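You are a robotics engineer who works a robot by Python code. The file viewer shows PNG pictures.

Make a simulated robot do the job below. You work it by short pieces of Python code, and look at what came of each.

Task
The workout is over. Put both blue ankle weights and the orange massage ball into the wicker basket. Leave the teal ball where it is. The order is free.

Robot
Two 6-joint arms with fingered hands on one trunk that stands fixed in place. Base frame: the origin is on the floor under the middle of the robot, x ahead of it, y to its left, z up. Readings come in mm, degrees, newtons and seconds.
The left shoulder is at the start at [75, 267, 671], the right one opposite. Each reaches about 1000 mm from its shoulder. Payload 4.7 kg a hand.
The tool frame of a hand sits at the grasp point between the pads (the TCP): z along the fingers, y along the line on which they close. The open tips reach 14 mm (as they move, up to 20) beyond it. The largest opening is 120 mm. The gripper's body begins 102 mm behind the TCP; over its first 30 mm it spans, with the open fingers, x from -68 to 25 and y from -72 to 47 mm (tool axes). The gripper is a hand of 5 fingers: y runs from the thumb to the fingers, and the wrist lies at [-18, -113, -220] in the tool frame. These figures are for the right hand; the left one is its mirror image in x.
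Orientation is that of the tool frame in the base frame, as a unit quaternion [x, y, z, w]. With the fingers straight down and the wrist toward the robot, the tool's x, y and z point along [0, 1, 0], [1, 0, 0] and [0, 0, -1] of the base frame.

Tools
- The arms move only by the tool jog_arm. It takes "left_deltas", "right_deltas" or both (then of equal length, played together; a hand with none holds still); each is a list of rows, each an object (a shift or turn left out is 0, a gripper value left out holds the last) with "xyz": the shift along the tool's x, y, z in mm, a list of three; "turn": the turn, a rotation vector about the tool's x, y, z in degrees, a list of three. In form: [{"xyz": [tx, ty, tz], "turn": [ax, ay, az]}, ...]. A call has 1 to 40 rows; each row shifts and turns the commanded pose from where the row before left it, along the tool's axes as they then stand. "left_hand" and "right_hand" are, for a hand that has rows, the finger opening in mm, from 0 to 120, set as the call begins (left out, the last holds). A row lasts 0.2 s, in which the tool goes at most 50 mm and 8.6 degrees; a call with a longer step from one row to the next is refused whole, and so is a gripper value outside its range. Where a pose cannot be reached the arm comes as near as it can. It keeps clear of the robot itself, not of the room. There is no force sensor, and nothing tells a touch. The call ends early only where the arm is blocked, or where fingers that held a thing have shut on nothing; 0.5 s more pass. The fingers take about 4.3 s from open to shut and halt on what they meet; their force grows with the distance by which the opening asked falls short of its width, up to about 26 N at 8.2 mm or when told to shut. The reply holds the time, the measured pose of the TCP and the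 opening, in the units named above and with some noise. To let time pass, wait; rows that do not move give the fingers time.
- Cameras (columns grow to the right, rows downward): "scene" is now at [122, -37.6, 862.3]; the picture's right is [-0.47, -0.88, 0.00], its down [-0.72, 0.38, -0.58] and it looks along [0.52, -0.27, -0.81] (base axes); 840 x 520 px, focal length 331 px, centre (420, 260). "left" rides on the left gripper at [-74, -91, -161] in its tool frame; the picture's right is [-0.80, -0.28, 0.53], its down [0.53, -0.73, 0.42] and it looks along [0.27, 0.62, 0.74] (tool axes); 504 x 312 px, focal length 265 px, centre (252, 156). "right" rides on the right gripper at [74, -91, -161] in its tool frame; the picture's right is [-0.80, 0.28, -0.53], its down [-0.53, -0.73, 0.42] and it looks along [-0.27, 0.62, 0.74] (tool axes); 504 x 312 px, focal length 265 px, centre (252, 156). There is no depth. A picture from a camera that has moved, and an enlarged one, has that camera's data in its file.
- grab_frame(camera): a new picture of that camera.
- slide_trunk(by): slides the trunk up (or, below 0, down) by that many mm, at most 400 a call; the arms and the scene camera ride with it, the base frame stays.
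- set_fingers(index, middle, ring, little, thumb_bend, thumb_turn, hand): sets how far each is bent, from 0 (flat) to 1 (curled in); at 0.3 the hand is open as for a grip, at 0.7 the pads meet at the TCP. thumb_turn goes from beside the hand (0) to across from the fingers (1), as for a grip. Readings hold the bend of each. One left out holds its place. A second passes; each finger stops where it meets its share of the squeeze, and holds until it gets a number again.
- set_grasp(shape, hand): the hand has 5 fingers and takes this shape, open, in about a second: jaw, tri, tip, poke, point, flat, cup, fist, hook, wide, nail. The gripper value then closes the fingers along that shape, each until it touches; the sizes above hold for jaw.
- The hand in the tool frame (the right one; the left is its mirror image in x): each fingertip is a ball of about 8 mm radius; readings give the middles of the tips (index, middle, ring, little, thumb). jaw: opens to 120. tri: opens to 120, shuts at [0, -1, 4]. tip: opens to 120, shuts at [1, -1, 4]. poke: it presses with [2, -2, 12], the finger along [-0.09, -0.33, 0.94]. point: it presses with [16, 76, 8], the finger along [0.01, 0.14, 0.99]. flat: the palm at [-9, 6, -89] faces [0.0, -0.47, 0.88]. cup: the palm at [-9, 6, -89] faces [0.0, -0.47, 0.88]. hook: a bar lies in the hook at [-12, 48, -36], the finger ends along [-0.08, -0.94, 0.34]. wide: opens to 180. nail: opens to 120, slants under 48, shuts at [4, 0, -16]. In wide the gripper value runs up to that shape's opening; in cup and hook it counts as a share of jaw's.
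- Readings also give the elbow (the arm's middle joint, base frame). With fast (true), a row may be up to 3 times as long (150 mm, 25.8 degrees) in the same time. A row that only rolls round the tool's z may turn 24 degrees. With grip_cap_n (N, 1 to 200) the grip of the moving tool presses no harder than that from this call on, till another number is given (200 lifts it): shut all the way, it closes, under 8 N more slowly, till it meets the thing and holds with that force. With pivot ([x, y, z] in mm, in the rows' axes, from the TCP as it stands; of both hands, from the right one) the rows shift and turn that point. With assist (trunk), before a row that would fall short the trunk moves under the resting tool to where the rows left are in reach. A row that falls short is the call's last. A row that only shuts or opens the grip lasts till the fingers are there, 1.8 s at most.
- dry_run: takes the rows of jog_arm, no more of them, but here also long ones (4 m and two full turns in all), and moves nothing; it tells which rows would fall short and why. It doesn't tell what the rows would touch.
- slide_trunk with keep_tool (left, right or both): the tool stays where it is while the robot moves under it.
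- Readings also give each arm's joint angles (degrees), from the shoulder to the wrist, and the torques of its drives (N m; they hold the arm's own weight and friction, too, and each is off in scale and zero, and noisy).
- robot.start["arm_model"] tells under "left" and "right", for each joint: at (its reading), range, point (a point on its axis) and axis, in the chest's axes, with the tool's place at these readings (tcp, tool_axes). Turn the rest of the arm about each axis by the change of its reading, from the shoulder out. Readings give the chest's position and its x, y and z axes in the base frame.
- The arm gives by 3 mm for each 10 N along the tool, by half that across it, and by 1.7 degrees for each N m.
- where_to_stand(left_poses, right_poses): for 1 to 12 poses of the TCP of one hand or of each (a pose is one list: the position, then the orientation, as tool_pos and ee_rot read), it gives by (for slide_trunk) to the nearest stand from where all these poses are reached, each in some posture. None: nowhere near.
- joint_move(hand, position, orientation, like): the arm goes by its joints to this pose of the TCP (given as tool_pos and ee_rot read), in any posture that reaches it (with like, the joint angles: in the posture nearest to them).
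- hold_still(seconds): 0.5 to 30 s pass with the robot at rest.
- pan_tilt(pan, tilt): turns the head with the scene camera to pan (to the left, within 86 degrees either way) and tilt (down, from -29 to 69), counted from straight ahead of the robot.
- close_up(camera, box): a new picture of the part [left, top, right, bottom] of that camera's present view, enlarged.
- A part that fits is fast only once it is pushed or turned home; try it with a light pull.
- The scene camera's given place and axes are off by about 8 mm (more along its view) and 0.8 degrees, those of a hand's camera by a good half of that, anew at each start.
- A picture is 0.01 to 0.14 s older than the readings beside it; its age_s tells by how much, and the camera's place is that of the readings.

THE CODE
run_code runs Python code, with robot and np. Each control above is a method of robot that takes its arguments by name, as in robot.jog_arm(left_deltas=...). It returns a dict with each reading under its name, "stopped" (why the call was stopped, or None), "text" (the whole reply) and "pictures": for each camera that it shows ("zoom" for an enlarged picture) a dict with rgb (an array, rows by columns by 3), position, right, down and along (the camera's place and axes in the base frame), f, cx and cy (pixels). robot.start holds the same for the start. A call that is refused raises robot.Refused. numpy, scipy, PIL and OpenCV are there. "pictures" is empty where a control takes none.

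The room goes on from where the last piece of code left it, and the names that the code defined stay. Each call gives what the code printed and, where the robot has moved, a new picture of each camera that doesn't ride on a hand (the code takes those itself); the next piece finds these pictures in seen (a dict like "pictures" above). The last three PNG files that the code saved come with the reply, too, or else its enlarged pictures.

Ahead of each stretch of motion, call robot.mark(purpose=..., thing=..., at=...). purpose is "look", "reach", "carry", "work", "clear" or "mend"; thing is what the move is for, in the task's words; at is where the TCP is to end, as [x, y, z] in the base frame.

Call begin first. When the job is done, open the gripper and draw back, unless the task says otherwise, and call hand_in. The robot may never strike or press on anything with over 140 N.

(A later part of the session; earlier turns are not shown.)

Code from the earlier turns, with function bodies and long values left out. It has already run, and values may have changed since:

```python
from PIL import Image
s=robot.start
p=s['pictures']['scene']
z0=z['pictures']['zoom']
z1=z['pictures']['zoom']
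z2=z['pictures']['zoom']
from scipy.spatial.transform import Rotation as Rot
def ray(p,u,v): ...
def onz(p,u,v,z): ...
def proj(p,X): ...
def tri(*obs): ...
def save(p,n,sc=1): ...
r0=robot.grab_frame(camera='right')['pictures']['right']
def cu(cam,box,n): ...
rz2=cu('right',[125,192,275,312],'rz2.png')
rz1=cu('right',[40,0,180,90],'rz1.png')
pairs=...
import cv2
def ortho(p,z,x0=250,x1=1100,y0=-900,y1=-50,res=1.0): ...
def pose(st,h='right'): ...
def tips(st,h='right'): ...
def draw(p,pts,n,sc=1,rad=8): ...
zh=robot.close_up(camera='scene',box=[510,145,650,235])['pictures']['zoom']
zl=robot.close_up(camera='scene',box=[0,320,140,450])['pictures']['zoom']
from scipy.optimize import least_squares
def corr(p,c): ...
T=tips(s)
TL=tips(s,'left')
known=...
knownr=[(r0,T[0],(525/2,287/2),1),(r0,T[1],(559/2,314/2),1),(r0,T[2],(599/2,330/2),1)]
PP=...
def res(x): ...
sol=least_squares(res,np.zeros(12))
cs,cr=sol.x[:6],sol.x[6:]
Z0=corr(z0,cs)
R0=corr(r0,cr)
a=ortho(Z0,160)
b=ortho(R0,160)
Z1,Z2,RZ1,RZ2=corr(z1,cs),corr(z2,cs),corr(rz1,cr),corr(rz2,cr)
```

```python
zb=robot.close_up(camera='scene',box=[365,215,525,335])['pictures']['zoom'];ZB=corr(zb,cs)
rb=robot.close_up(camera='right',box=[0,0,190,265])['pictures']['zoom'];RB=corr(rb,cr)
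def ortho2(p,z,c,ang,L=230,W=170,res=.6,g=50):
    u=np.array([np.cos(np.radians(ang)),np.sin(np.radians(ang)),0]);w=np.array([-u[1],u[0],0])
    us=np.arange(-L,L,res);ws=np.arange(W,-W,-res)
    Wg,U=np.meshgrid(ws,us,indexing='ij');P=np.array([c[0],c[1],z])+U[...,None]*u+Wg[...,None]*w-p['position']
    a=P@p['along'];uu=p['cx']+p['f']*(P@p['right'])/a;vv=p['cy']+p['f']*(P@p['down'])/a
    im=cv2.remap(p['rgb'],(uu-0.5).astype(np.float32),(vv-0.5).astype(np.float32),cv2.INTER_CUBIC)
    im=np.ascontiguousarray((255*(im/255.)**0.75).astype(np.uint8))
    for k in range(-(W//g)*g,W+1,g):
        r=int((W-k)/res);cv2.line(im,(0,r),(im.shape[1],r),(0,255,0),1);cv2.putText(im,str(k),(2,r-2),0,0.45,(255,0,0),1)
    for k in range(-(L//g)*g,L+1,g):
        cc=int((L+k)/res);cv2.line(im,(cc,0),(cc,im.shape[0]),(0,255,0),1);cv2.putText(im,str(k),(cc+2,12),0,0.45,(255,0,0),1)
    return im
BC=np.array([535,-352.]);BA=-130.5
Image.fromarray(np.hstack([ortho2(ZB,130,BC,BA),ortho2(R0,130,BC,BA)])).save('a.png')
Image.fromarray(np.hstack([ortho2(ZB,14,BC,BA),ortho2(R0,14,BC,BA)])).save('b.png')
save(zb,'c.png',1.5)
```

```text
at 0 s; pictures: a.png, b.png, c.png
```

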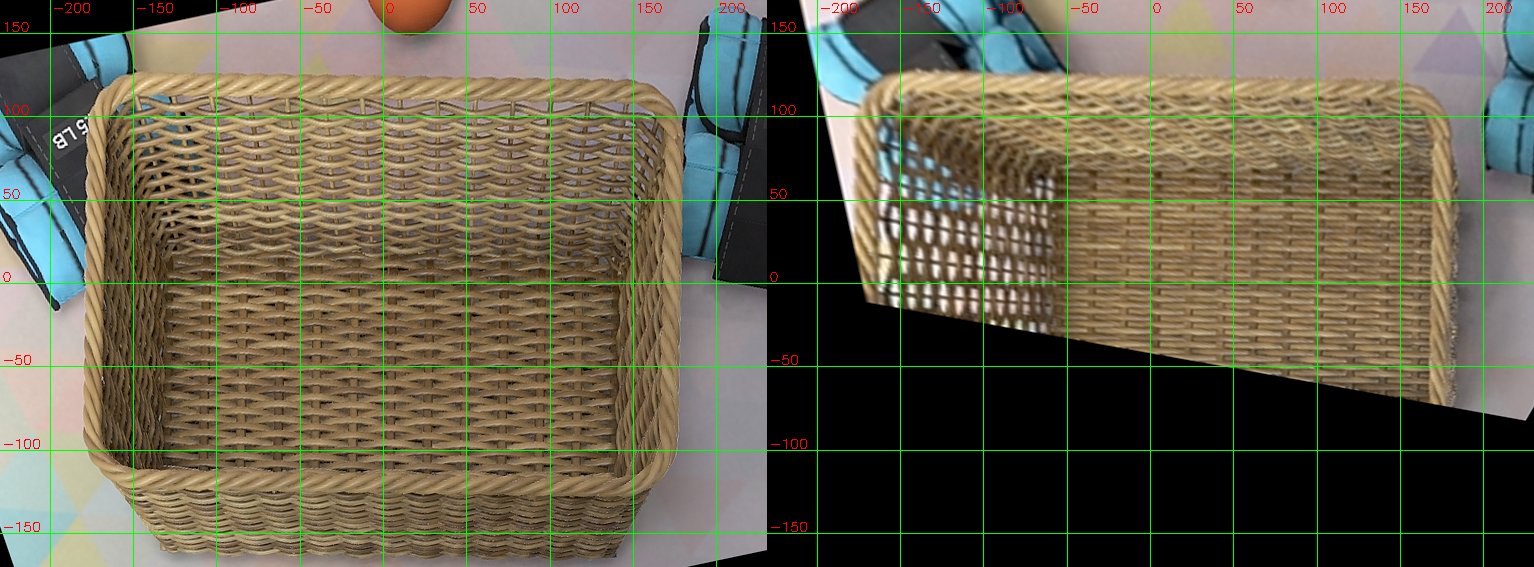

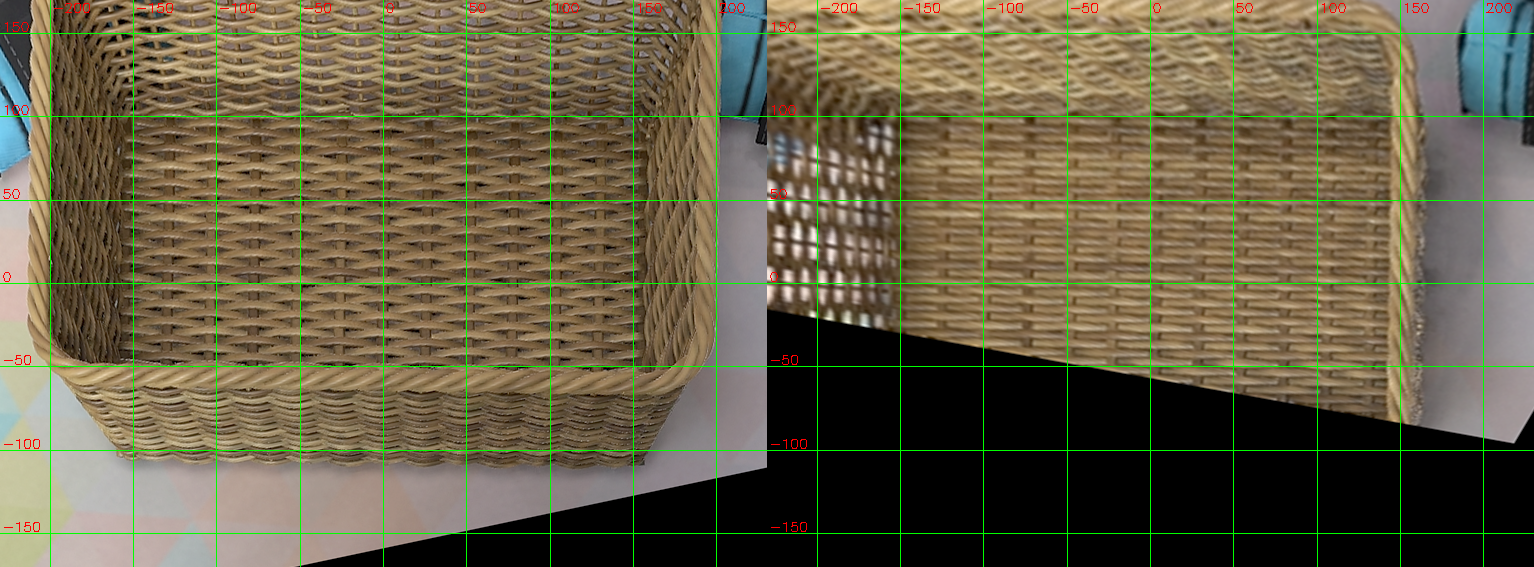

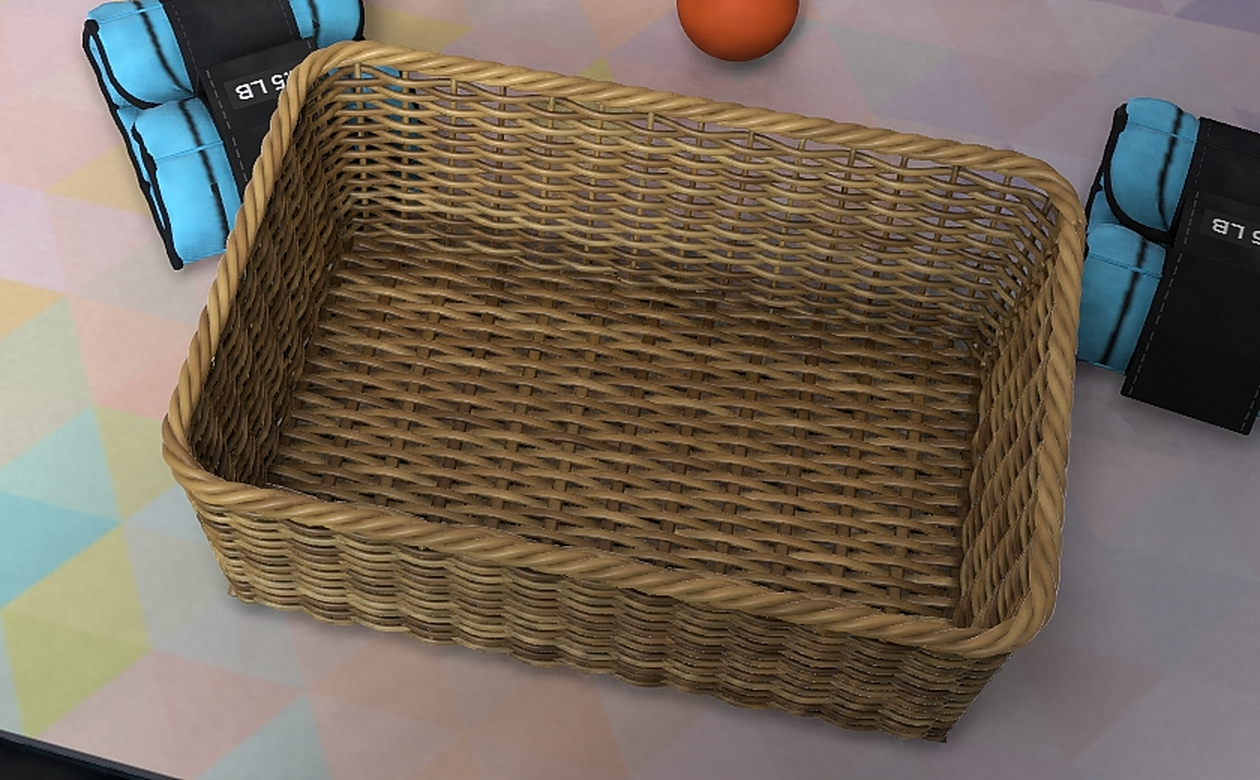

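```python
P0=corr(p,cs)
for uv in [(620,183),(675,200),(575,168),(760,205),(745,225)]: print(uv,onz(P0,*uv,0))
print('base',[onz(P0,*uv,250) for uv in [(390,388),(480,390),(315,430)]])
def Rz(yaw,tx=0,ty=0):
    a=np.radians(yaw);y=np.array([np.cos(a),np.sin(a),0]);z=np.array([0,0,-1.]);x=np.cross(y,z)
    return Rot.from_matrix(np.stack([x,y,z],1))*Rot.from_rotvec(np.radians([0,ty,0]))*Rot.from_rotvec(np.radians([tx,0,0]))
bu=np.array([np.cos(np.radians(-130.8)),np.sin(np.radians(-130.8)),0]);bw=np.array([-bu[1],bu[0],0])
def B(u,w,z): return np.array([*BC,z])+u*bu+w*bw
def toB(X): d=np.array(X)-np.array([*BC,0]);return np.array([d@bu,d@bw,d[2]])
AM=s['arm_model']
def fk(q,h='right',allp=False):
    m=AM[h];R=np.eye(3);t=np.zeros(3);pts=[]
    for i in range(7):
        ax=np.array(m['axis'][i]);pt=np.array(m['point'][i]);pts.append(R@pt+t)
        if not ax.any(): continue
        Ri=Rot.from_rotvec(ax/np.linalg.norm(ax)*np.radians(q[i]-m['at'][i])).as_matrix()
        t=t+R@(pt-Ri@pt);R=R@Ri
    P=R@np.array(m['tcp'])+t;Rt=R@np.array(m['tool_axes']).T
    return (P,Rt,pts) if allp else (P,Rt)
def ik(P,R,cz,q0,h='right'):
    m=AM[h];idx=[0,1,3,4,5,6];rg=np.array(m['range'])[idx];Pc=np.array(P)-np.array([1.8,-1.1,cz]);Rm=R.as_matrix()
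    def f(x):
        q=np.zeros(7);q[idx]=x;a,b=fk(q,h);return np.r_[a-Pc,np.degrees(Rot.from_matrix(b@Rm.T).as_rotvec())*4]
    so=least_squares(f,np.clip(np.array(q0)[idx],rg[:,0]+.1,rg[:,1]-.1),bounds=(rg[:,0],rg[:,1]),max_nfev=60)
    q=np.zeros(7);q[idx]=so.x;return q,np.linalg.norm(so.fun),fk(q,h,True)[2][3]+[1.8,-1.1,cz]
q0=s['right_joint angles']
cands={'W2':([474,-650,32],Rz(38)),'W2place':(B(72,0,42),Rz(-40.8)),'W1':([790,-293,32],Rz(83.5)),'W1t10':([790,-293,32],Rz(83.5,0,-10)),'W1t20':([790,-293,32],Rz(83.5,0,-20)),'W1up':([815,-293,190],Rz(83.5,0,-10)),'W1place':(B(-80,0,42),Rz(-40.8)),'ball':([736,-541,35],Rz(0)),'ball-20':([736,-541,35],Rz(-20)),'ball40':([736,-541,35],Rz(40))}
for k,(P,R) in cands.items():
    print(k,robot.where_to_stand(right_poses=[list(map(float,P))+R.as_quat().tolist()])['text'][:200])
    for cz in (670,600,525): print('   ',cz,*ik(P,R,cz,q0))
for ty in (0,10,20):
  print('left',robot.where_to_stand(left_poses=[[790,-293,32]+Rz(-96.5,0,ty).as_quat().tolist()])['text'][:200])
```

```text
(620, 183) [  612.7 -1192.2     0. ]
(675, 200) [  449.7 -1298.5     0. ]
(575, 168) [  761.9 -1102.9     0. ]
(760, 205) [  283.8 -1550.      0. ]
(745, 225) [  251.4 -1406.4     0. ]
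base [array([284.7, -71. , 250. ]), array([ 204.4, -210.8,  250. ]), array([283.7,  68.7, 250. ])]
W2 by: -100.0
    670 [  5.2  46.8   0.   52.7  90.1 -58.9 -82.2] 2.9683668825618215e-13 [ 139.  -577.5  383. ]
    600 [  0.6  52.9   0.   66.8  90.6 -59.8 -70.3] 4.5077803763391016e-13 [ 107.2 -608.3  344. ]
    525 [ -2.6  60.6   0.   77.4  93.8 -59.9 -60.9] 8.361610693224465e-12 [  88.  -640.   315.3]
W2place by: -100.0
    670 [ -5.2  10.3   0.  102.8 -14.7 -70.3  44.3] 5.552988975842395e-13 [  63.  -344.5  249.6]
    600 [ -3.9  12.7   0.  113.7 -11.9 -82.3  42.3] 2.2699417436306173e-13 [  72.9 -361.9  183.1]
    525 [ -0.4  16.5   0.  123.7  -8.7 -95.9  41.8] 3.960487811254592e-13 [ 100.3 -389.   116.2]
W1 by: None
    670 [  52.3   16.8    0.     9.8   58.8  -60.4 -110. ] 59.07380926429318 [ 445.9 -332.1  454. ]
    600 [  56.6   18.8    0.     9.8   58.1  -68.3 -106.5] 34.122432232181936 [ 463.5 -337.9  416.5]
    525 [  61.5   20.9    0.     9.8   57.6  -76.4 -102.7] 12.348081484979105 [ 479.9 -342.7  378.9]
W1t10 by: None
    670 [  51.2   16.7    0.     9.8   62.6  -56.3 -117.8] 36.86805538889144 [ 441.  -333.6  446.9]
    600 [  55.6   18.9    0.     9.8   61.4  -64.5 -113.7] 10.5224086999633 [ 459.6 -340.4  410.1]
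    525 [ 50.1  21.    0.   34.5  57.4 -77.7 -97.1] 6.663926613788234e-13 [ 435.4 -366.3  305.4]
W1t20 by: None
    670 [  49.7   16.6    0.     9.8   68.3  -52.2 -127.3] 16.836497164834892 [ 434.2 -335.9  437.6]
    600 [  44.4   18.8    0.    32.8   60.1  -64.3 -109.3] 8.242116376490203e-12 [ 408.1 -360.5  341.3]
    525 [ 41.4  20.9   0.   51.3  56.8 -73.8 -95.9] 3.5547891823391553e-13 [ 391.9 -380.3  255.3]
W1up by: None
    670 [  62.1   21.1    0.     9.8   59.7  -71.3 -108.5] 0.23992399718560167 [ 481.8 -342.7  528.6]
    600 [ 55.   23.1   0.   37.6  57.3 -83.6 -91.3] 2.566458969212717e-13 [ 455.6 -371.   416.7]
    525 [ 56.3  25.3   0.   47.   58.3 -90.8 -83.1] 5.170870805456331e-13 [ 459.  -383.5  356. ]
W1place by: 100.0
    670 [  8.   -2.6   0.   89.5 -28.3 -70.6  46.1] 2.565710410802307e-12 [ 162.6 -246.   252.7]
    600 [  9.3  -2.6   0.  100.3 -27.1 -81.4  40.7] 1.6191432280308794e-12 [ 171.7 -245.2  184.7]
    525 [ 12.8  -1.9   0.  109.8 -26.5 -93.4  36.1] 3.5489260583828484e-13 [ 197.  -248.5  116.2]
ball by: -100.0
    670 [ 34.1  29.5   0.   31.   47.4 -36.6 -29.7] 6.199437114327561e-13 [ 344.  -450.6  389.5]
    600 [ 29.   32.8   0.   51.8  39.8 -49.3 -15.3] 4.3334561364939867e-13 [ 309.7 -478.   309.4]
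    525 [ 28.1  36.6   0.   64.6  38.8 -59.6  -7.7] 2.8803378030008424e-13 [ 299.9 -502.7  246. ]
ball-20 by: -100.0
    670 [ 30.9  26.8   0.   40.6  19.3 -38.7  11.3] 6.480760535490047e-13 [ 326.1 -437.1  366.3]
    600 [ 27.6  29.8   0.   57.8  18.9 -52.4  15.8] 5.895758378403941e-13 [ 303.1 -460.9  293.1]
    525 [ 27.4  33.4   0.   69.6  20.6 -63.8  18.6] 4.252948427748989e-13 [ 298.4 -484.3  230.5]
ball40 by: None
    670 [ 43.5  32.4   0.    9.8  74.9 -49.9 -92.3] 32.58066154503792 [ 393.4 -454.4  446.4]
    600 [ 47.6  35.5   0.    9.8  72.3 -58.2 -88.1] 6.3782943752305465 [ 408.4 -467.2  409.9]
    525 [ 39.5  39.2   0.   38.   67.3 -68.6 -67.3] 2.7945947830065845e-13 [ 361.8 -503.   306.5]
left by: None
left by: None
left by: None
at 0 s; pictures: scene
```

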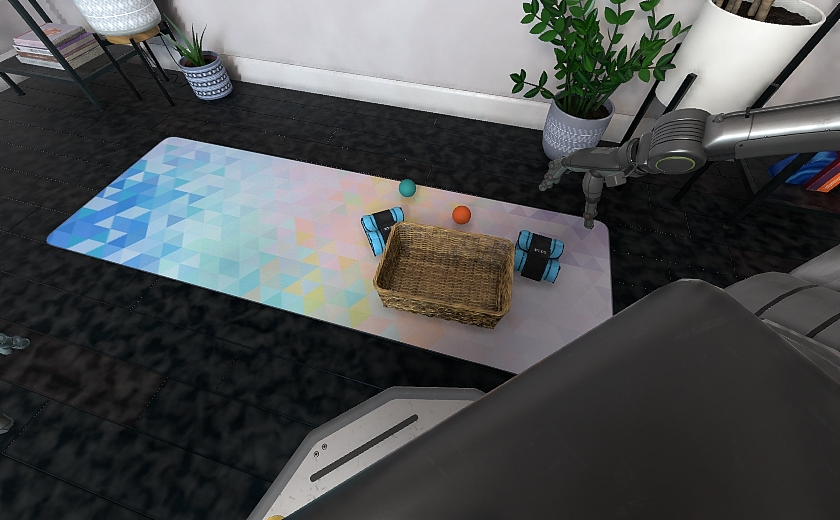

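```python
def rows_from(poses,start):
    P,R=start;out=[]
    for P2,R2 in poses:
        out.append({'xyz':R.inv().apply(np.array(P2,float)-P).tolist(),'turn':np.degrees((R.inv()*R2).as_rotvec()).tolist()});P,R=np.array(P2,float),R2
    return out
cur=pose(s)
for yaw,tx,ty in [(83.5,0,0),(83.5,0,-10),(83.5,0,-20),(83.5,0,-30),(70,0,-15),(-6.5,0,0)]:
    R=Rz(yaw,tx,ty)
    d=robot.dry_run(right_deltas=rows_from([([790,-293,220],R),([790,-293,32],R)],cur));print(yaw,tx,ty,d['text'][:700]);print(robot.where_to_stand(right_poses=[[790,-293,32]+R.as_quat().tolist()])['text'])
```

```text
83.5 0 0 right hand would fall short: row 2 (row 2: the arm is stretched; short by 186.0 mm and 0.0 degrees; no clear posture reaches the last pose from here; with assist the robot looks for a place from which the rows are in reach)
right fingertips at the last pose, as now bent (base frame): [[790.0, -226.0, 28.0], [810.0, -228.0, 27.0], [830.0, -230.0, 31.0], [848.0, -234.0, 53.0], [781.0, -363.0, 29.0]]
by: None
83.5 0 -10 right hand would fall short: row 2 (row 2: the arm is stretched; short by 99.0 mm and 0.0 degrees; the last pose is in reach with the trunk moved by -100.0 mm; with assist the robot looks for a place from which the rows are in reach)
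right fingertips at the last pose, as now bent (base frame): [[791.0, -226.0, 26.0], [811.0, -229.0, 29.0], [830.0, -230.0, 37.0], [843.0, -233.0, 62.0], [782.0, -363.0, 29.0]]
by: None
83.5 0 -20 right hand would fall short: row 2 (row 2: the arm is stretched; short by 34.0 mm and 0.0 degrees; the last pose is in reach with the trunk moved by -50.0 mm; with assist the robot looks for a place from which the rows are in reach)
right fingertips at the last pose, as now bent (base frame): [[792.0, -226.0, 25.0], [811.0, -229.0, 31.0], [828.0, -229.0, 43.0], [837.0, -232.0, 70.0], [783.0, -363.0, 29.0]]
by: None
83.5 0 -30 every row is in reach
right fingertips at the last pose, as now bent (base frame): [[793.0, -226.0, 25.0], [811.0, -229.0, 34.0], [826.0, -229.0, 48.0], [830.0, -232.0, 76.0], [783.0, -363.0, 29.0]]
by: None
70 0 -15 right hand would fall short: row 2 (row 2: the arm is stretched; short by 16.0 mm and 0.0 degrees; the last pose is in reach with the trunk moved by -50.0 mm; with assist the robot looks for a place from which the rows are in reach)
right fingertips at the last pose, as now bent (base frame): [[807.0, -229.0, 26.0], [826.0, -235.0, 30.0], [843.0, -241.0, 40.0], [853.0, -246.0, 66.0], [766.0, -360.0, 29.0]]
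by: None
-6.5 0 0 every row is in reach
right fingertips at the last pose, as now bent (base frame): [[858.0, -295.0, 28.0], [855.0, -315.0, 27.0], [854.0, -335.0, 32.0], [850.0, -353.0, 54.0], [721.0, -287.0, 29.0]]
by: -100.0
at 0 s; pictures: scene
```

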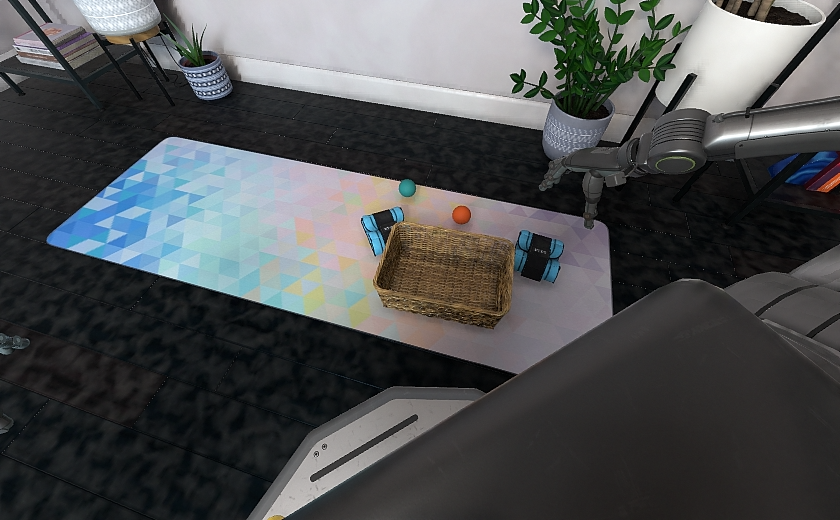

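```python
def frame(c,ang):
    e1=np.array([np.cos(np.radians(ang)),np.sin(np.radians(ang)),0]);return np.array([*c,0.]),e1,np.array([-e1[1],e1[0],0])
def loc(F,X): d=np.array(X)-F[0];return np.array([d@F[1],d@F[2],d[2]])
def plane_view(p,O,e1,e2,r1,r2,res=.3,g=20):
    a_=np.arange(r1[0],r1[1],res);b_=np.arange(r2[1],r2[0],-res)
    Bg,A=np.meshgrid(b_,a_,indexing='ij');P=O+A[...,None]*e1+Bg[...,None]*e2-p['position']
    a=P@p['along'];uu=p['cx']+p['f']*(P@p['right'])/a;vv=p['cy']+p['f']*(P@p['down'])/a
    im=cv2.remap(p['rgb'],(uu-0.5).astype(np.float32),(vv-0.5).astype(np.float32),cv2.INTER_CUBIC)
    im=np.ascontiguousarray((255*(im/255.)**0.7).astype(np.uint8))
    for k in range(int(np.ceil(r2[0]/g))*g,r2[1]+1,g):
        r=int((r2[1]-k)/res);cv2.line(im,(0,r),(im.shape[1],r),(0,255,0),1);cv2.putText(im,str(k),(2,r-2),0,0.45,(255,0,0),1)
    for k in range(int(np.ceil(r1[0]/g))*g,r1[1]+1,g):
        cc=int((k-r1[0])/res);cv2.line(im,(cc,0),(cc,im.shape[0]),(0,255,0),1);cv2.putText(im,str(k),(cc+2,12),0,0.45,(255,0,0),1)
    return im
F1=frame((790,-293),-7);F2=frame((478,-655),-52);ez=np.array([0,0,1.])
a=plane_view(RZ1,F1[0]-68*F1[2],F1[1],ez,(-100,100),(-10,100))
b=plane_view(Z1,F1[0]+68*F1[2],F1[1],ez,(-100,100),(-10,100))
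Image.fromarray(np.vstack([a,b])).save('a.png')
for k,(a,b) in pairs.items(): print(k,loc(F2,tri((Z2,*a),(RZ2,b[0]/2,b[1]/2))[0]))
print('pip nl',loc(F2,onz(RZ2,248/2,180/2,15)),'top nl',loc(F2,onz(RZ2,365/2,128/2,64)), 'top fr',loc(F2,onz(Z2,557,205,58)))
print('W1 nl',loc(F1,onz(Z1,307,410,15)),'fl top',loc(F1,onz(Z1,229,194,58)),'fr top',loc(F1,onz(Z1,452,131,58)))
ZH=corr(zh,cs);P,R=pose(s)
print('thumb IP',R.inv().apply(tri((ZH,458,411),(R0,437/2,598/2))[0]-P))
Image.fromarray(plane_view(ZH,P,R.apply([0,1,0]),R.apply([0,0,-1]),(-140,110),(-20,180))).save('b.png')
```

```text
strap nl [-77.7  30.1  16.1]
strap nr [-77.1 -29.5  17.6]
lab r [  4.5 -27.2  78.4]
far l [89.9 33.5 33.4]
far r [ 87.  -27.7  38.1]
pip nr [-63.  -67.1  14.8]
pip top nr [-37.4 -66.   63.8]
pip top fl [52.3 70.5 60.7]
B [-14.8  15.1  77.7]
2 [-15.4 -12.9  80.7]
pip nl [-65.1  67.5  15. ] top nl [-40.7  68.2  64. ] top fr [ 54.5 -63.8  58. ]
W1 nl [-64.6  68.4  15. ] fl top [65.8 69.5 58. ] fr top [ 65.9 -65.3  58. ]
thumb IP [ 11.6 -61.5 -21.3]
at 0 s; pictures: a.png, b.png
```

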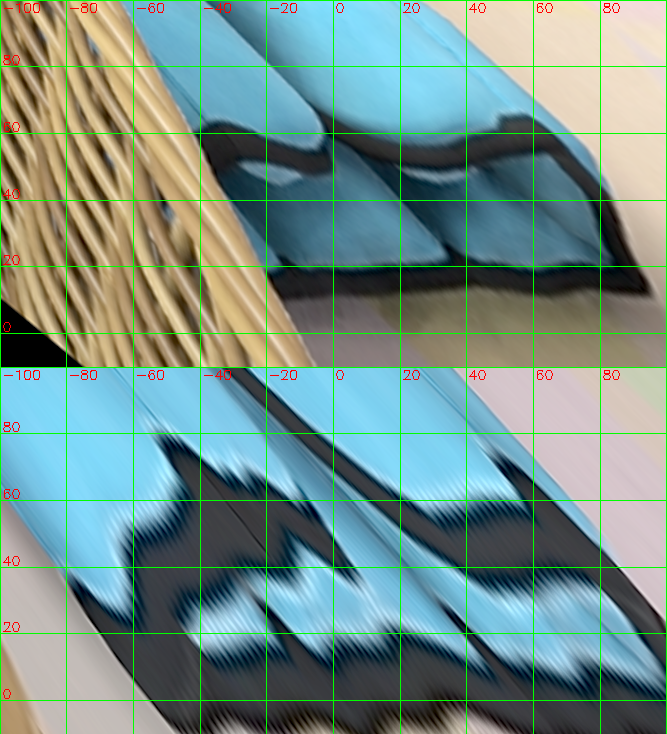

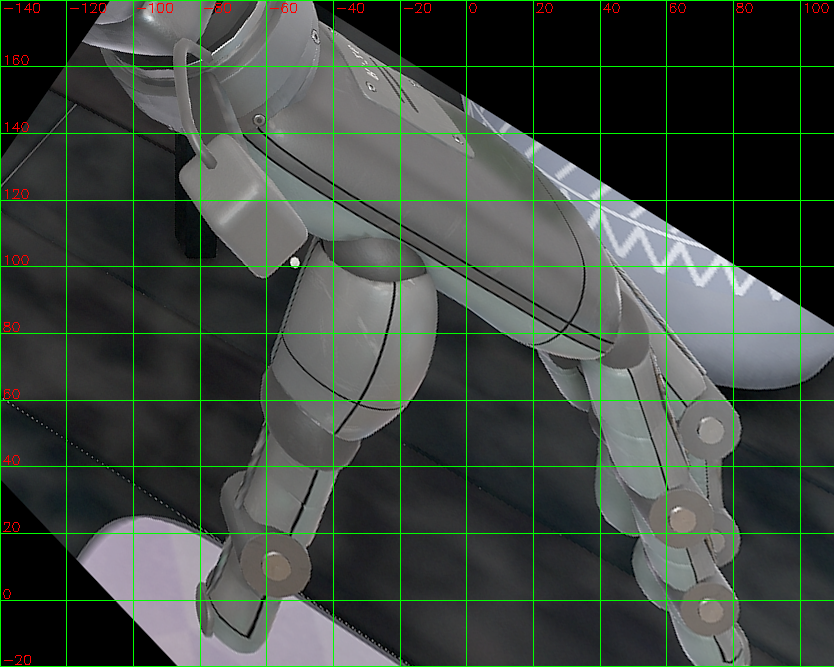

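```python
cands={'W2':([484,-663,42],Rz(38)),'W2place':(B(75,0,50),Rz(49.2)),'W2over':(B(75,0,200),Rz(49.2)),'W1t10':([803,-295,42],Rz(83,0,-12)),'W1up':([825,-295,190],Rz(83,0,-12)),'W1place':(B(-70,0,50),Rz(49.2,0,-12)),'ball':([736,-541,35],Rz(20)),'ballplace':(B(0,65,90),Rz(49))}
for k,(P,R) in cands.items():
    print(k,robot.where_to_stand(right_poses=[list(map(float,P))+R.as_quat().tolist()])['text'][:200])
    for cz in (540,): print('   ',cz,*ik(P,R,cz,q0))
robot.mark(purpose='look',thing='floor under the left arm',at=s['right_tool_pos'])
st=robot.pan_tilt(pan=60,tilt=54)
print(st['pictures'].keys());save(st['pictures']['scene'],'a.png')
```

```text
W2 by: -100.0
    540 [  0.1  59.7   0.   72.7  93.9 -61.7 -63.9] 5.503541662897272e-13 [ 103.7 -636.3  325.6]
W2place by: 0.0
    540 [  0.1  41.2   0.  107.1  65.2 -73.5 -38.4] 1.2350245591177996e-12 [ 104.4 -549.3  220. ]
W2over by: 0.0
    540 [  5.9  58.1   0.  119.7  77.1 -75.5 -20.1] 8.920045982735739e-14 [ 138.3 -628.6  320.3]
W1t10 by: None
    540 [  52.    20.9    0.    29.4   58.1  -74.  -100.7] 1.7225995006731031e-12 [ 443.8 -361.7  331.6]
W1up by: None
    540 [ 56.2  24.9   0.   44.7  57.7 -87.4 -85.8] 6.411712285809324e-13 [ 458.7 -380.9  368.6]
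W1place by: 0.0
    540 [ 10.2  19.4   0.  107.8  36.7 -80.7 -41.2] 5.310205534396332e-12 [ 182.3 -405.6  150.4]
ball by: None
    540 [ 32.   37.8   0.   52.2  56.5 -59.8 -39.1] 6.609459714629143e-13 [ 321.9 -505.2  281.6]
ballplace by: -100.0
    540 [ 14.6  37.6   0.   97.3  62.6 -80.5 -37.7] 9.371562243926636e-12 [ 208.6 -521.8  223.6]
dict_keys([])
Traceback (most recent call last):
  File "code12", line 8, in <module>
    print(st['pictures'].keys());save(st['pictures']['scene'],'a.png')
                                      ~~~~~~~~~~~~~~^^^^^^^^^
KeyError: 'scene'
at 2 s; pictures: scene
```

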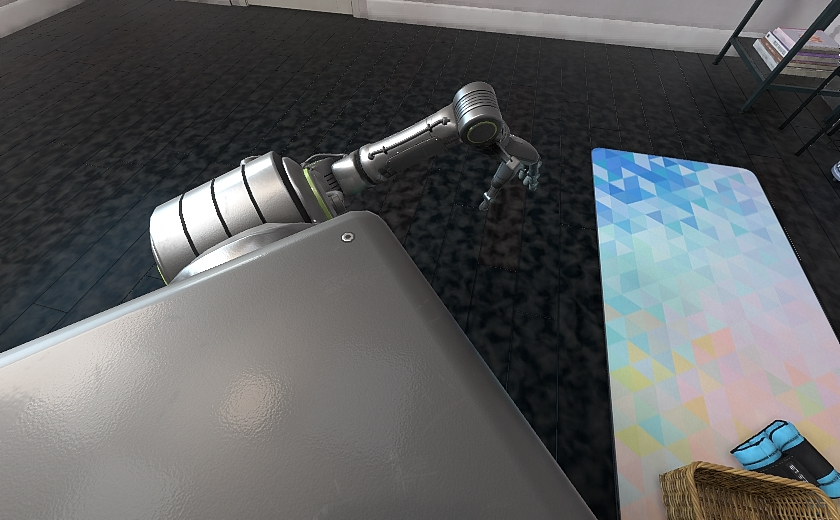

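```python
from scipy.spatial.transform import Slerp
from scipy.interpolate import CubicSpline
st=robot.pan_tilt(pan=-38,tilt=48)
def W(F,a,b,z): return F[0]+a*F[1]+b*F[2]+np.array([0,0,z])
def path(start,way,step=35,ang=7.5):
    out=[];P,R=start
    for w in way:
        P2,R2=np.array(w[0],float),w[1];stp=w[2] if len(w)>2 else step
        n=max(1,int(np.ceil(max(np.linalg.norm(P2-P)/stp,np.degrees((R.inv()*R2).magnitude())/ang))))
        sl=Slerp([0,1],Rot.concatenate([R,R2]))
        out+=[(P+(P2-P)*k/n,sl(k/n)) for k in range(1,n+1)];P,R=P2,R2
    return out
def show(st):
    P,R=pose(st);y=R.apply([0,1,0])
    print('t',st['time'],'stopped',st['stopped'],'pos',P,'yaw %.1f'%np.degrees(np.arctan2(y[1],y[0])),'z',np.round(R.apply([0,0,1]),3).tolist(),'open',st['right_opening'],'bend',st['right_bend'])
    print(' tips',st['right_fingertips'],'\n q',st['right_joint angles'],'tq',st['right_joint torques'],'chest',st['chest position'],'elbow',st['right_elbow'])
def go(way,hand=None,step=35,ang=7.5,**kw):
    global st,cmd
    ps=path(cmd,way,step,ang);rows=rows_from(ps,cmd)
    if hand is not None: kw['right_hand']=hand
    st=robot.jog_arm(right_deltas=rows,**kw);cmd=ps[-1]
    if st['stopped']: print(st['text'][:400]);cmd=pose(st)
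    show(st);return st
G2=W(F2,7,1.5,42)
robot.mark(purpose='reach',thing='near blue ankle weight',at=G2.tolist())
st=robot.slide_trunk(by=-135);show(st)
st=robot.set_grasp(shape='wide',hand='right');show(st)
cmd=pose(st)
go([(W(F2,7,1.5,115),Rz(38))],hand=160)
r1=robot.grab_frame(camera='right')['pictures']['right'];save(r1,'a.png',2)
sc=robot.grab_frame(camera='scene')['pictures']['scene']
def zoom_at(X,half=70,n='b.png'):
    sc=robot.grab_frame(camera='scene')['pictures']['scene'];u,v=proj(corr(sc,cs),X)
    z=robot.close_up(camera='scene',box=[int(max(0,u-half)),int(max(0,v-half*.62)),int(min(840,u+half)),int(min(520,v+half*.62))])['pictures']['zoom']
    Image.fromarray((255*(z['rgb']/255.)**0.75).astype(np.uint8)).save(n);return corr(z,cs)
zz=zoom_at(W(F2,7,0,100),100)
```

```text
t 6.3 stopped None pos [ 432.3 -586.5  201.4] yaw 0.1 z [-0.0, 0.003, -1.0] open 119.7 bend [0.3, 0.3, 0.3, 0.3, 0.3, 0.97]
 tips [[7.6, 68.8, 3.9], [-13.0, 68.1, 5.3], [-32.9, 68.8, 0.0], [-50.9, 66.7, -22.4], [0.5, -68.8, 3.3]] 
 q [-31.9, 99.3, 0.0, 119.7, 51.2, -27.4, 49.4] tq [7.17, 19.3, 2.26, 0.06, -0.39, 1.03, -0.01] chest [0.6, -0.4, 534.9] elbow [57.3, -691.4, 599.1]
t 7.2 stopped None pos [ 432.1 -586.7  200.9] yaw 0.1 z [-0.0, 0.003, -1.0] open 177.6 bend [0.14, 0.18, 0.13, 0.01, 0.0, 1.0]
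 tips [[6.9, 98.1, -18.8], [-13.6, 93.3, -14.8], [-32.8, 96.6, -20.9], [-53.4, 89.3, -42.4], [-0.1, -98.6, -18.1]] 
 q [-31.9, 99.2, 0.0, 119.7, 51.3, -27.4, 49.3] tq [7.36, 19.13, 2.41, 0.85, -0.58, 0.93, -0.01] chest [0.5, -0.4, 534.9] elbow [54.8, -691.7, 598.5]
t 9.7 stopped None pos [ 482.3 -660.1  116.3] yaw 37.8 z [-0.004, 0.002, -1.0] open 160.4 bend [0.21, 0.21, 0.19, 0.1, 0.0, 1.0]
 tips [[7.3, 88.2, -9.9], [-13.1, 88.3, -9.1], [-33.0, 88.7, -13.2], [-51.4, 83.8, -35.6], [-1.0, -88.7, -8.8]] 
 q [-3.0, 69.2, 0.0, 81.9, 99.9, -60.5, -55.8] tq [10.23, 26.18, 2.66, 3.95, 1.03, 0.7, 0.04] chest [0.7, -0.5, 534.9] elbow [86.3, -664.9, 384.1]
at 10 s; pictures: scene, a.png, b.png
```

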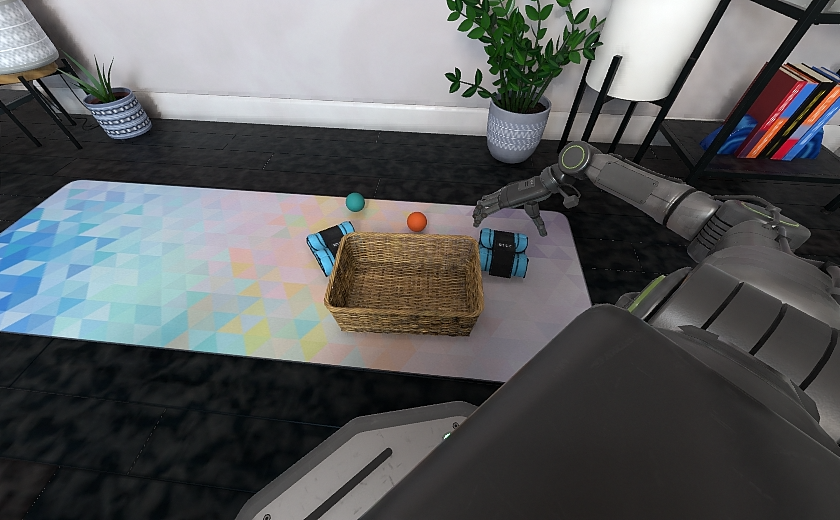

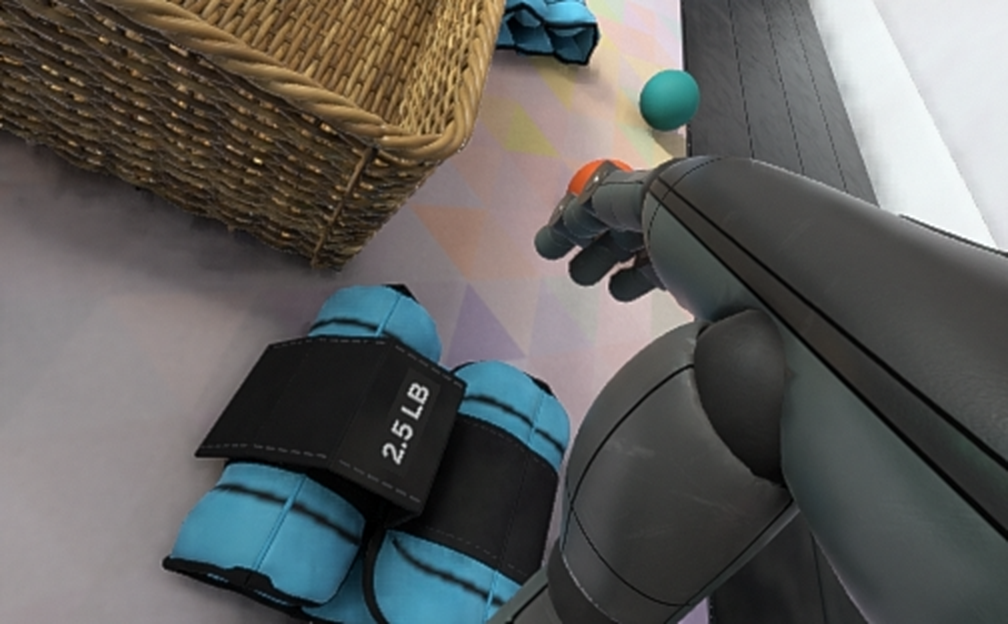

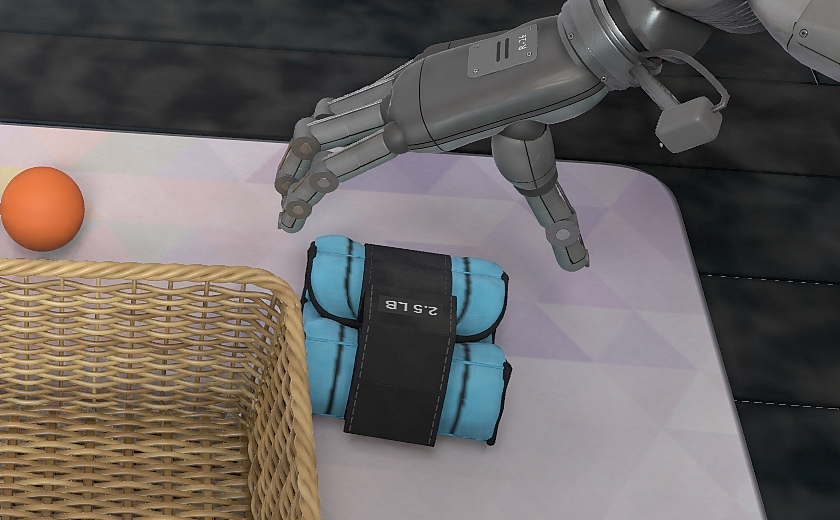

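```python
R1=corr(r1,cr)
o1={'strap nl':(271,344),'strap nr':(196,455),'lab r':(420,511),'pip nr':(166,564),'pip top nr':(268,585),'B':(420,394),'2':(394,455)}
for k,uv in o1.items():
    a,b=pairs[k];X,e=tri((Z2,*a),(RZ2,b[0]/2,b[1]/2),(R1,uv[0]/2,uv[1]/2));print(k,loc(F2,X),e)
P,R=pose(st)
Image.fromarray(plane_view(zz,P+R.apply([4,0,0]),R.apply([0,1,0]),R.apply([0,0,-1]),(-140,120),(-20,180))).save('b.png')
draw(zz,tips(st),'a.png')
rz3=cu('right',[235,0,365,80],'c.png');save(rz3,'c.png',2)
```

```text
strap nl [-79.9  30.1  19.9] [0.6, 1.3, 0.9]
strap nr [-79.  -29.3  20.8] [0.4, 1.1, 0.7]
lab r [  1.6 -27.1  81.4] [0.0, 1.6, 1.5]
pip nr [-65. -67.  18.] [0.5, 1.2, 1.2]
pip top nr [-35.3 -66.2  61. ] [0.2, 1.2, 1.0]
B [-17.   15.   80.3] [0.2, 1.1, 0.9]
2 [-16.9 -13.1  81.9] [0.7, 0.7, 1.2]
[291.8 219.5] [295.2 200.2] [299.  176.3] [314.1 134. ] [569.8 256. ] 
c.png (312, 504, 3) 1026.2 65.9 604.8
at 10 s; pictures: b.png, a.png, c.png
```

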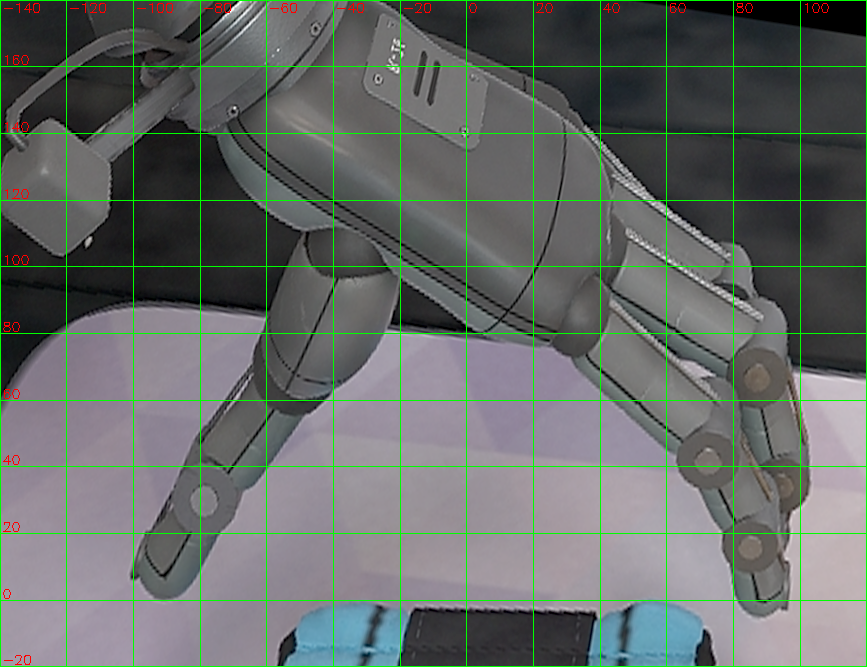

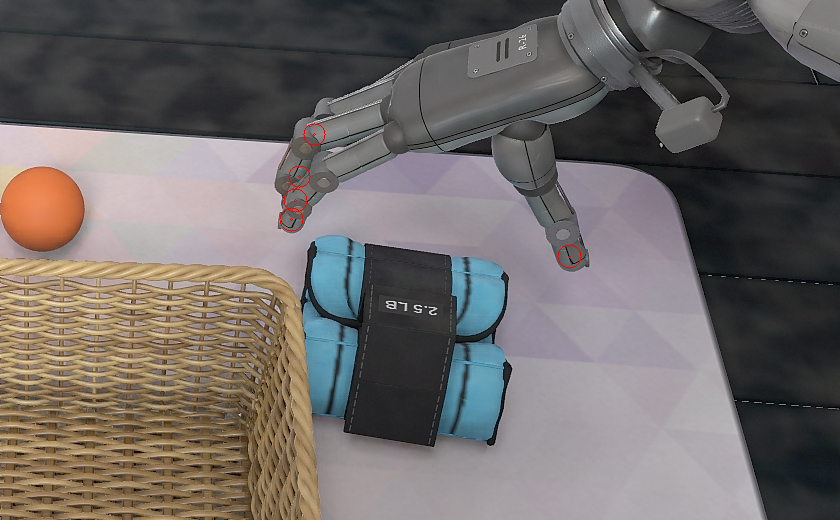

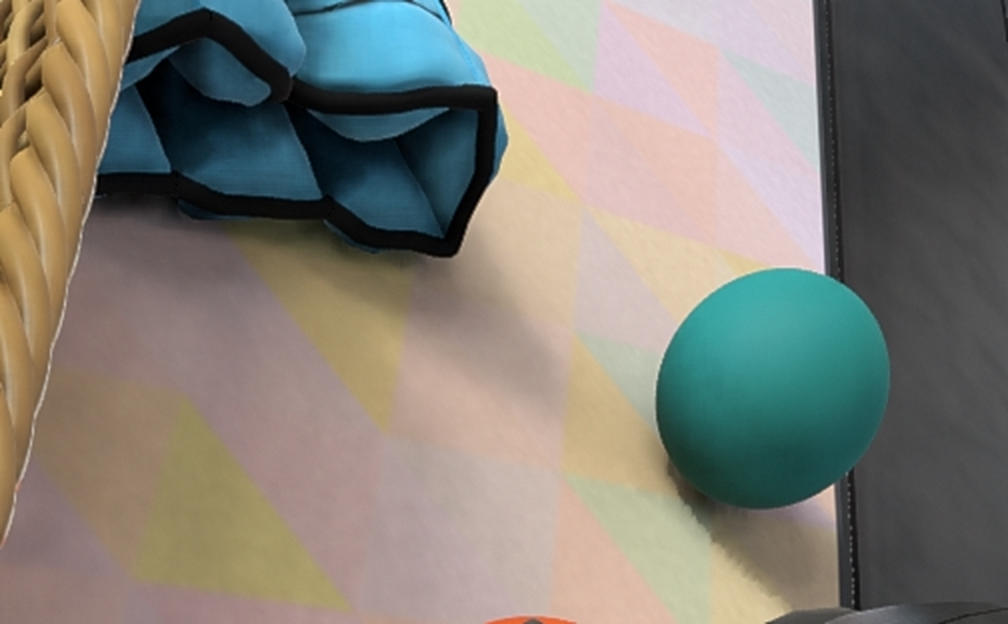

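```python
G2=W(F2,5,0.5,40)
go([(G2,Rz(38),20)])
tq0=np.array(st['right_joint torques'])
st=robot.jog_arm(right_deltas=[{}],right_hand=0);show(st)
print([loc(F2,t) for t in tips(st)])
r2=robot.grab_frame(camera='right')['pictures']['right'];save(r2,'a.png',2)
zz=zoom_at(W(F2,7,0,70),70)
```

```text
t 11.1 stopped None pos [ 480.  -658.9   43.5] yaw 37.8 z [-0.004, 0.002, -1.0] open 160.4 bend [0.21, 0.21, 0.19, 0.1, 0.0, 1.0]
 tips [[7.3, 88.2, -9.9], [-13.1, 88.3, -9.1], [-33.0, 88.7, -13.2], [-51.4, 83.8, -35.6], [-1.0, -88.7, -8.8]] 
 q [-1.0, 60.8, 0.0, 75.1, 94.5, -61.0, -62.0] tq [10.24, 24.59, 2.33, 5.18, 0.99, 0.74, 0.09] chest [0.7, -0.5, 534.9] elbow [95.5, -638.7, 325.2]
t 15.6 stopped None pos [ 482.9 -657.7   46.3] yaw 37.8 z [-0.004, -0.007, -1.0] open 95.3 bend [0.53, 0.28, 0.26, 0.4, 0.37, 0.98]
 tips [[5.1, 33.9, 4.0], [-13.1, 72.2, 2.4], [-33.2, 77.2, -4.4], [-50.0, 55.0, -16.0], [3.2, -37.5, 6.0]] 
 q [-0.8, 61.0, 0.0, 75.5, 93.8, -61.0, -61.3] tq [4.99, 22.97, 2.35, 2.46, 0.07, -0.55, -0.1] chest [0.5, -0.1, 534.9] elbow [96.3, -641.1, 328.5]
[array([ 0.2, 36.1, 42. ]), array([18.5, 74.3, 43.4]), array([38.6, 79.3, 50.3]), array([55.3, 57.1, 62.1]), array([  1.8, -35.3,  40.6])]
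at 16 s; pictures: scene, a.png, b.png
```

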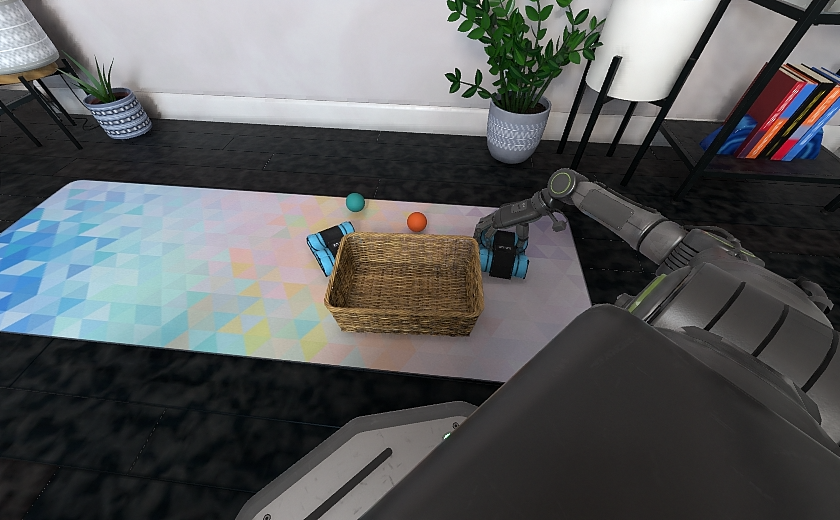

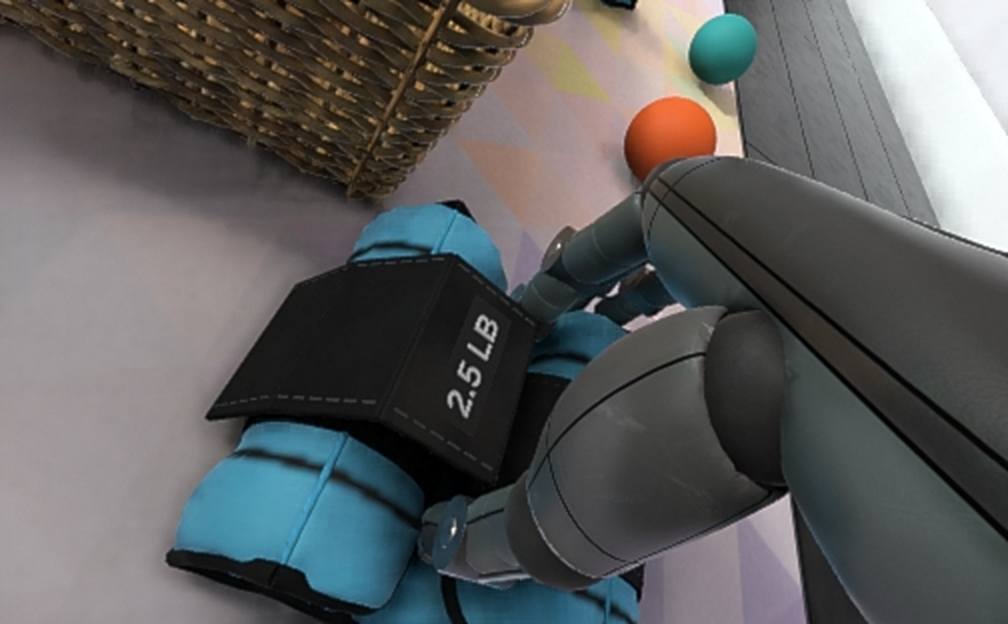

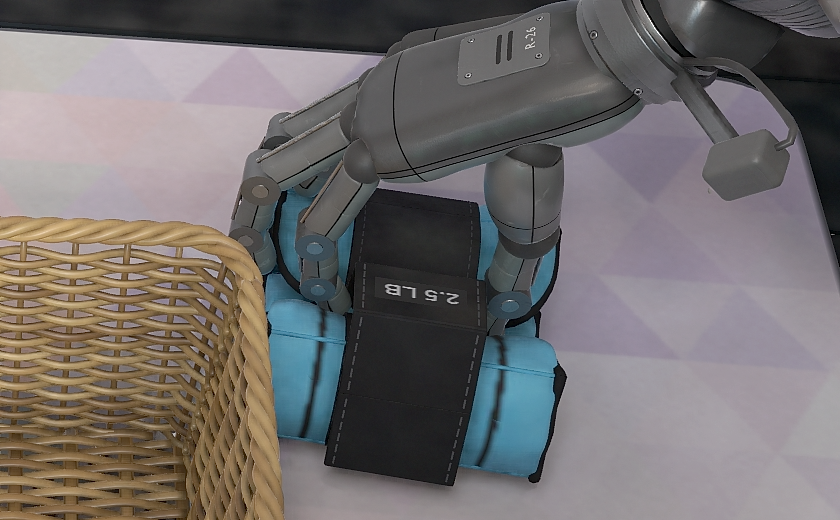

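```python
robot.mark(purpose='carry',thing='near blue ankle weight',at=B(78,0,50).tolist())
go([(G2+[0,0,20],Rz(38),7),(G2+[0,0,50],Rz(38),12)])
print(np.array(st['right_joint torques'])-tq0)
r3=robot.grab_frame(camera='right')['pictures']['right'];save(r3,'a.png',2)
zz=zoom_at(W(F2,7,0,90),70)
```

```text
t 17.5 stopped None pos [ 477.8 -659.9   90.4] yaw 37.9 z [0.001, 0.002, -1.0] open 47.8 bend [0.64, 0.47, 0.3, 0.59, 0.57, 1.0]
 tips [[6.4, 18.6, 4.5], [-10.6, 43.5, 3.5], [-33.1, 69.8, -2.4], [-51.0, 28.6, -15.4], [0.6, -23.0, 0.8]] 
 q [-2.9, 66.5, 0.0, 80.2, 98.3, -60.3, -58.2] tq [12.42, 28.97, 2.65, 5.49, 1.83, 0.71, 0.22] chest [1.0, -1.2, 534.9] elbow [86.8, -656.2, 364.3]
[ 2.2  4.4  0.3  0.3  0.8 -0.   0.1]
at 18 s; pictures: scene, a.png, b.png
```

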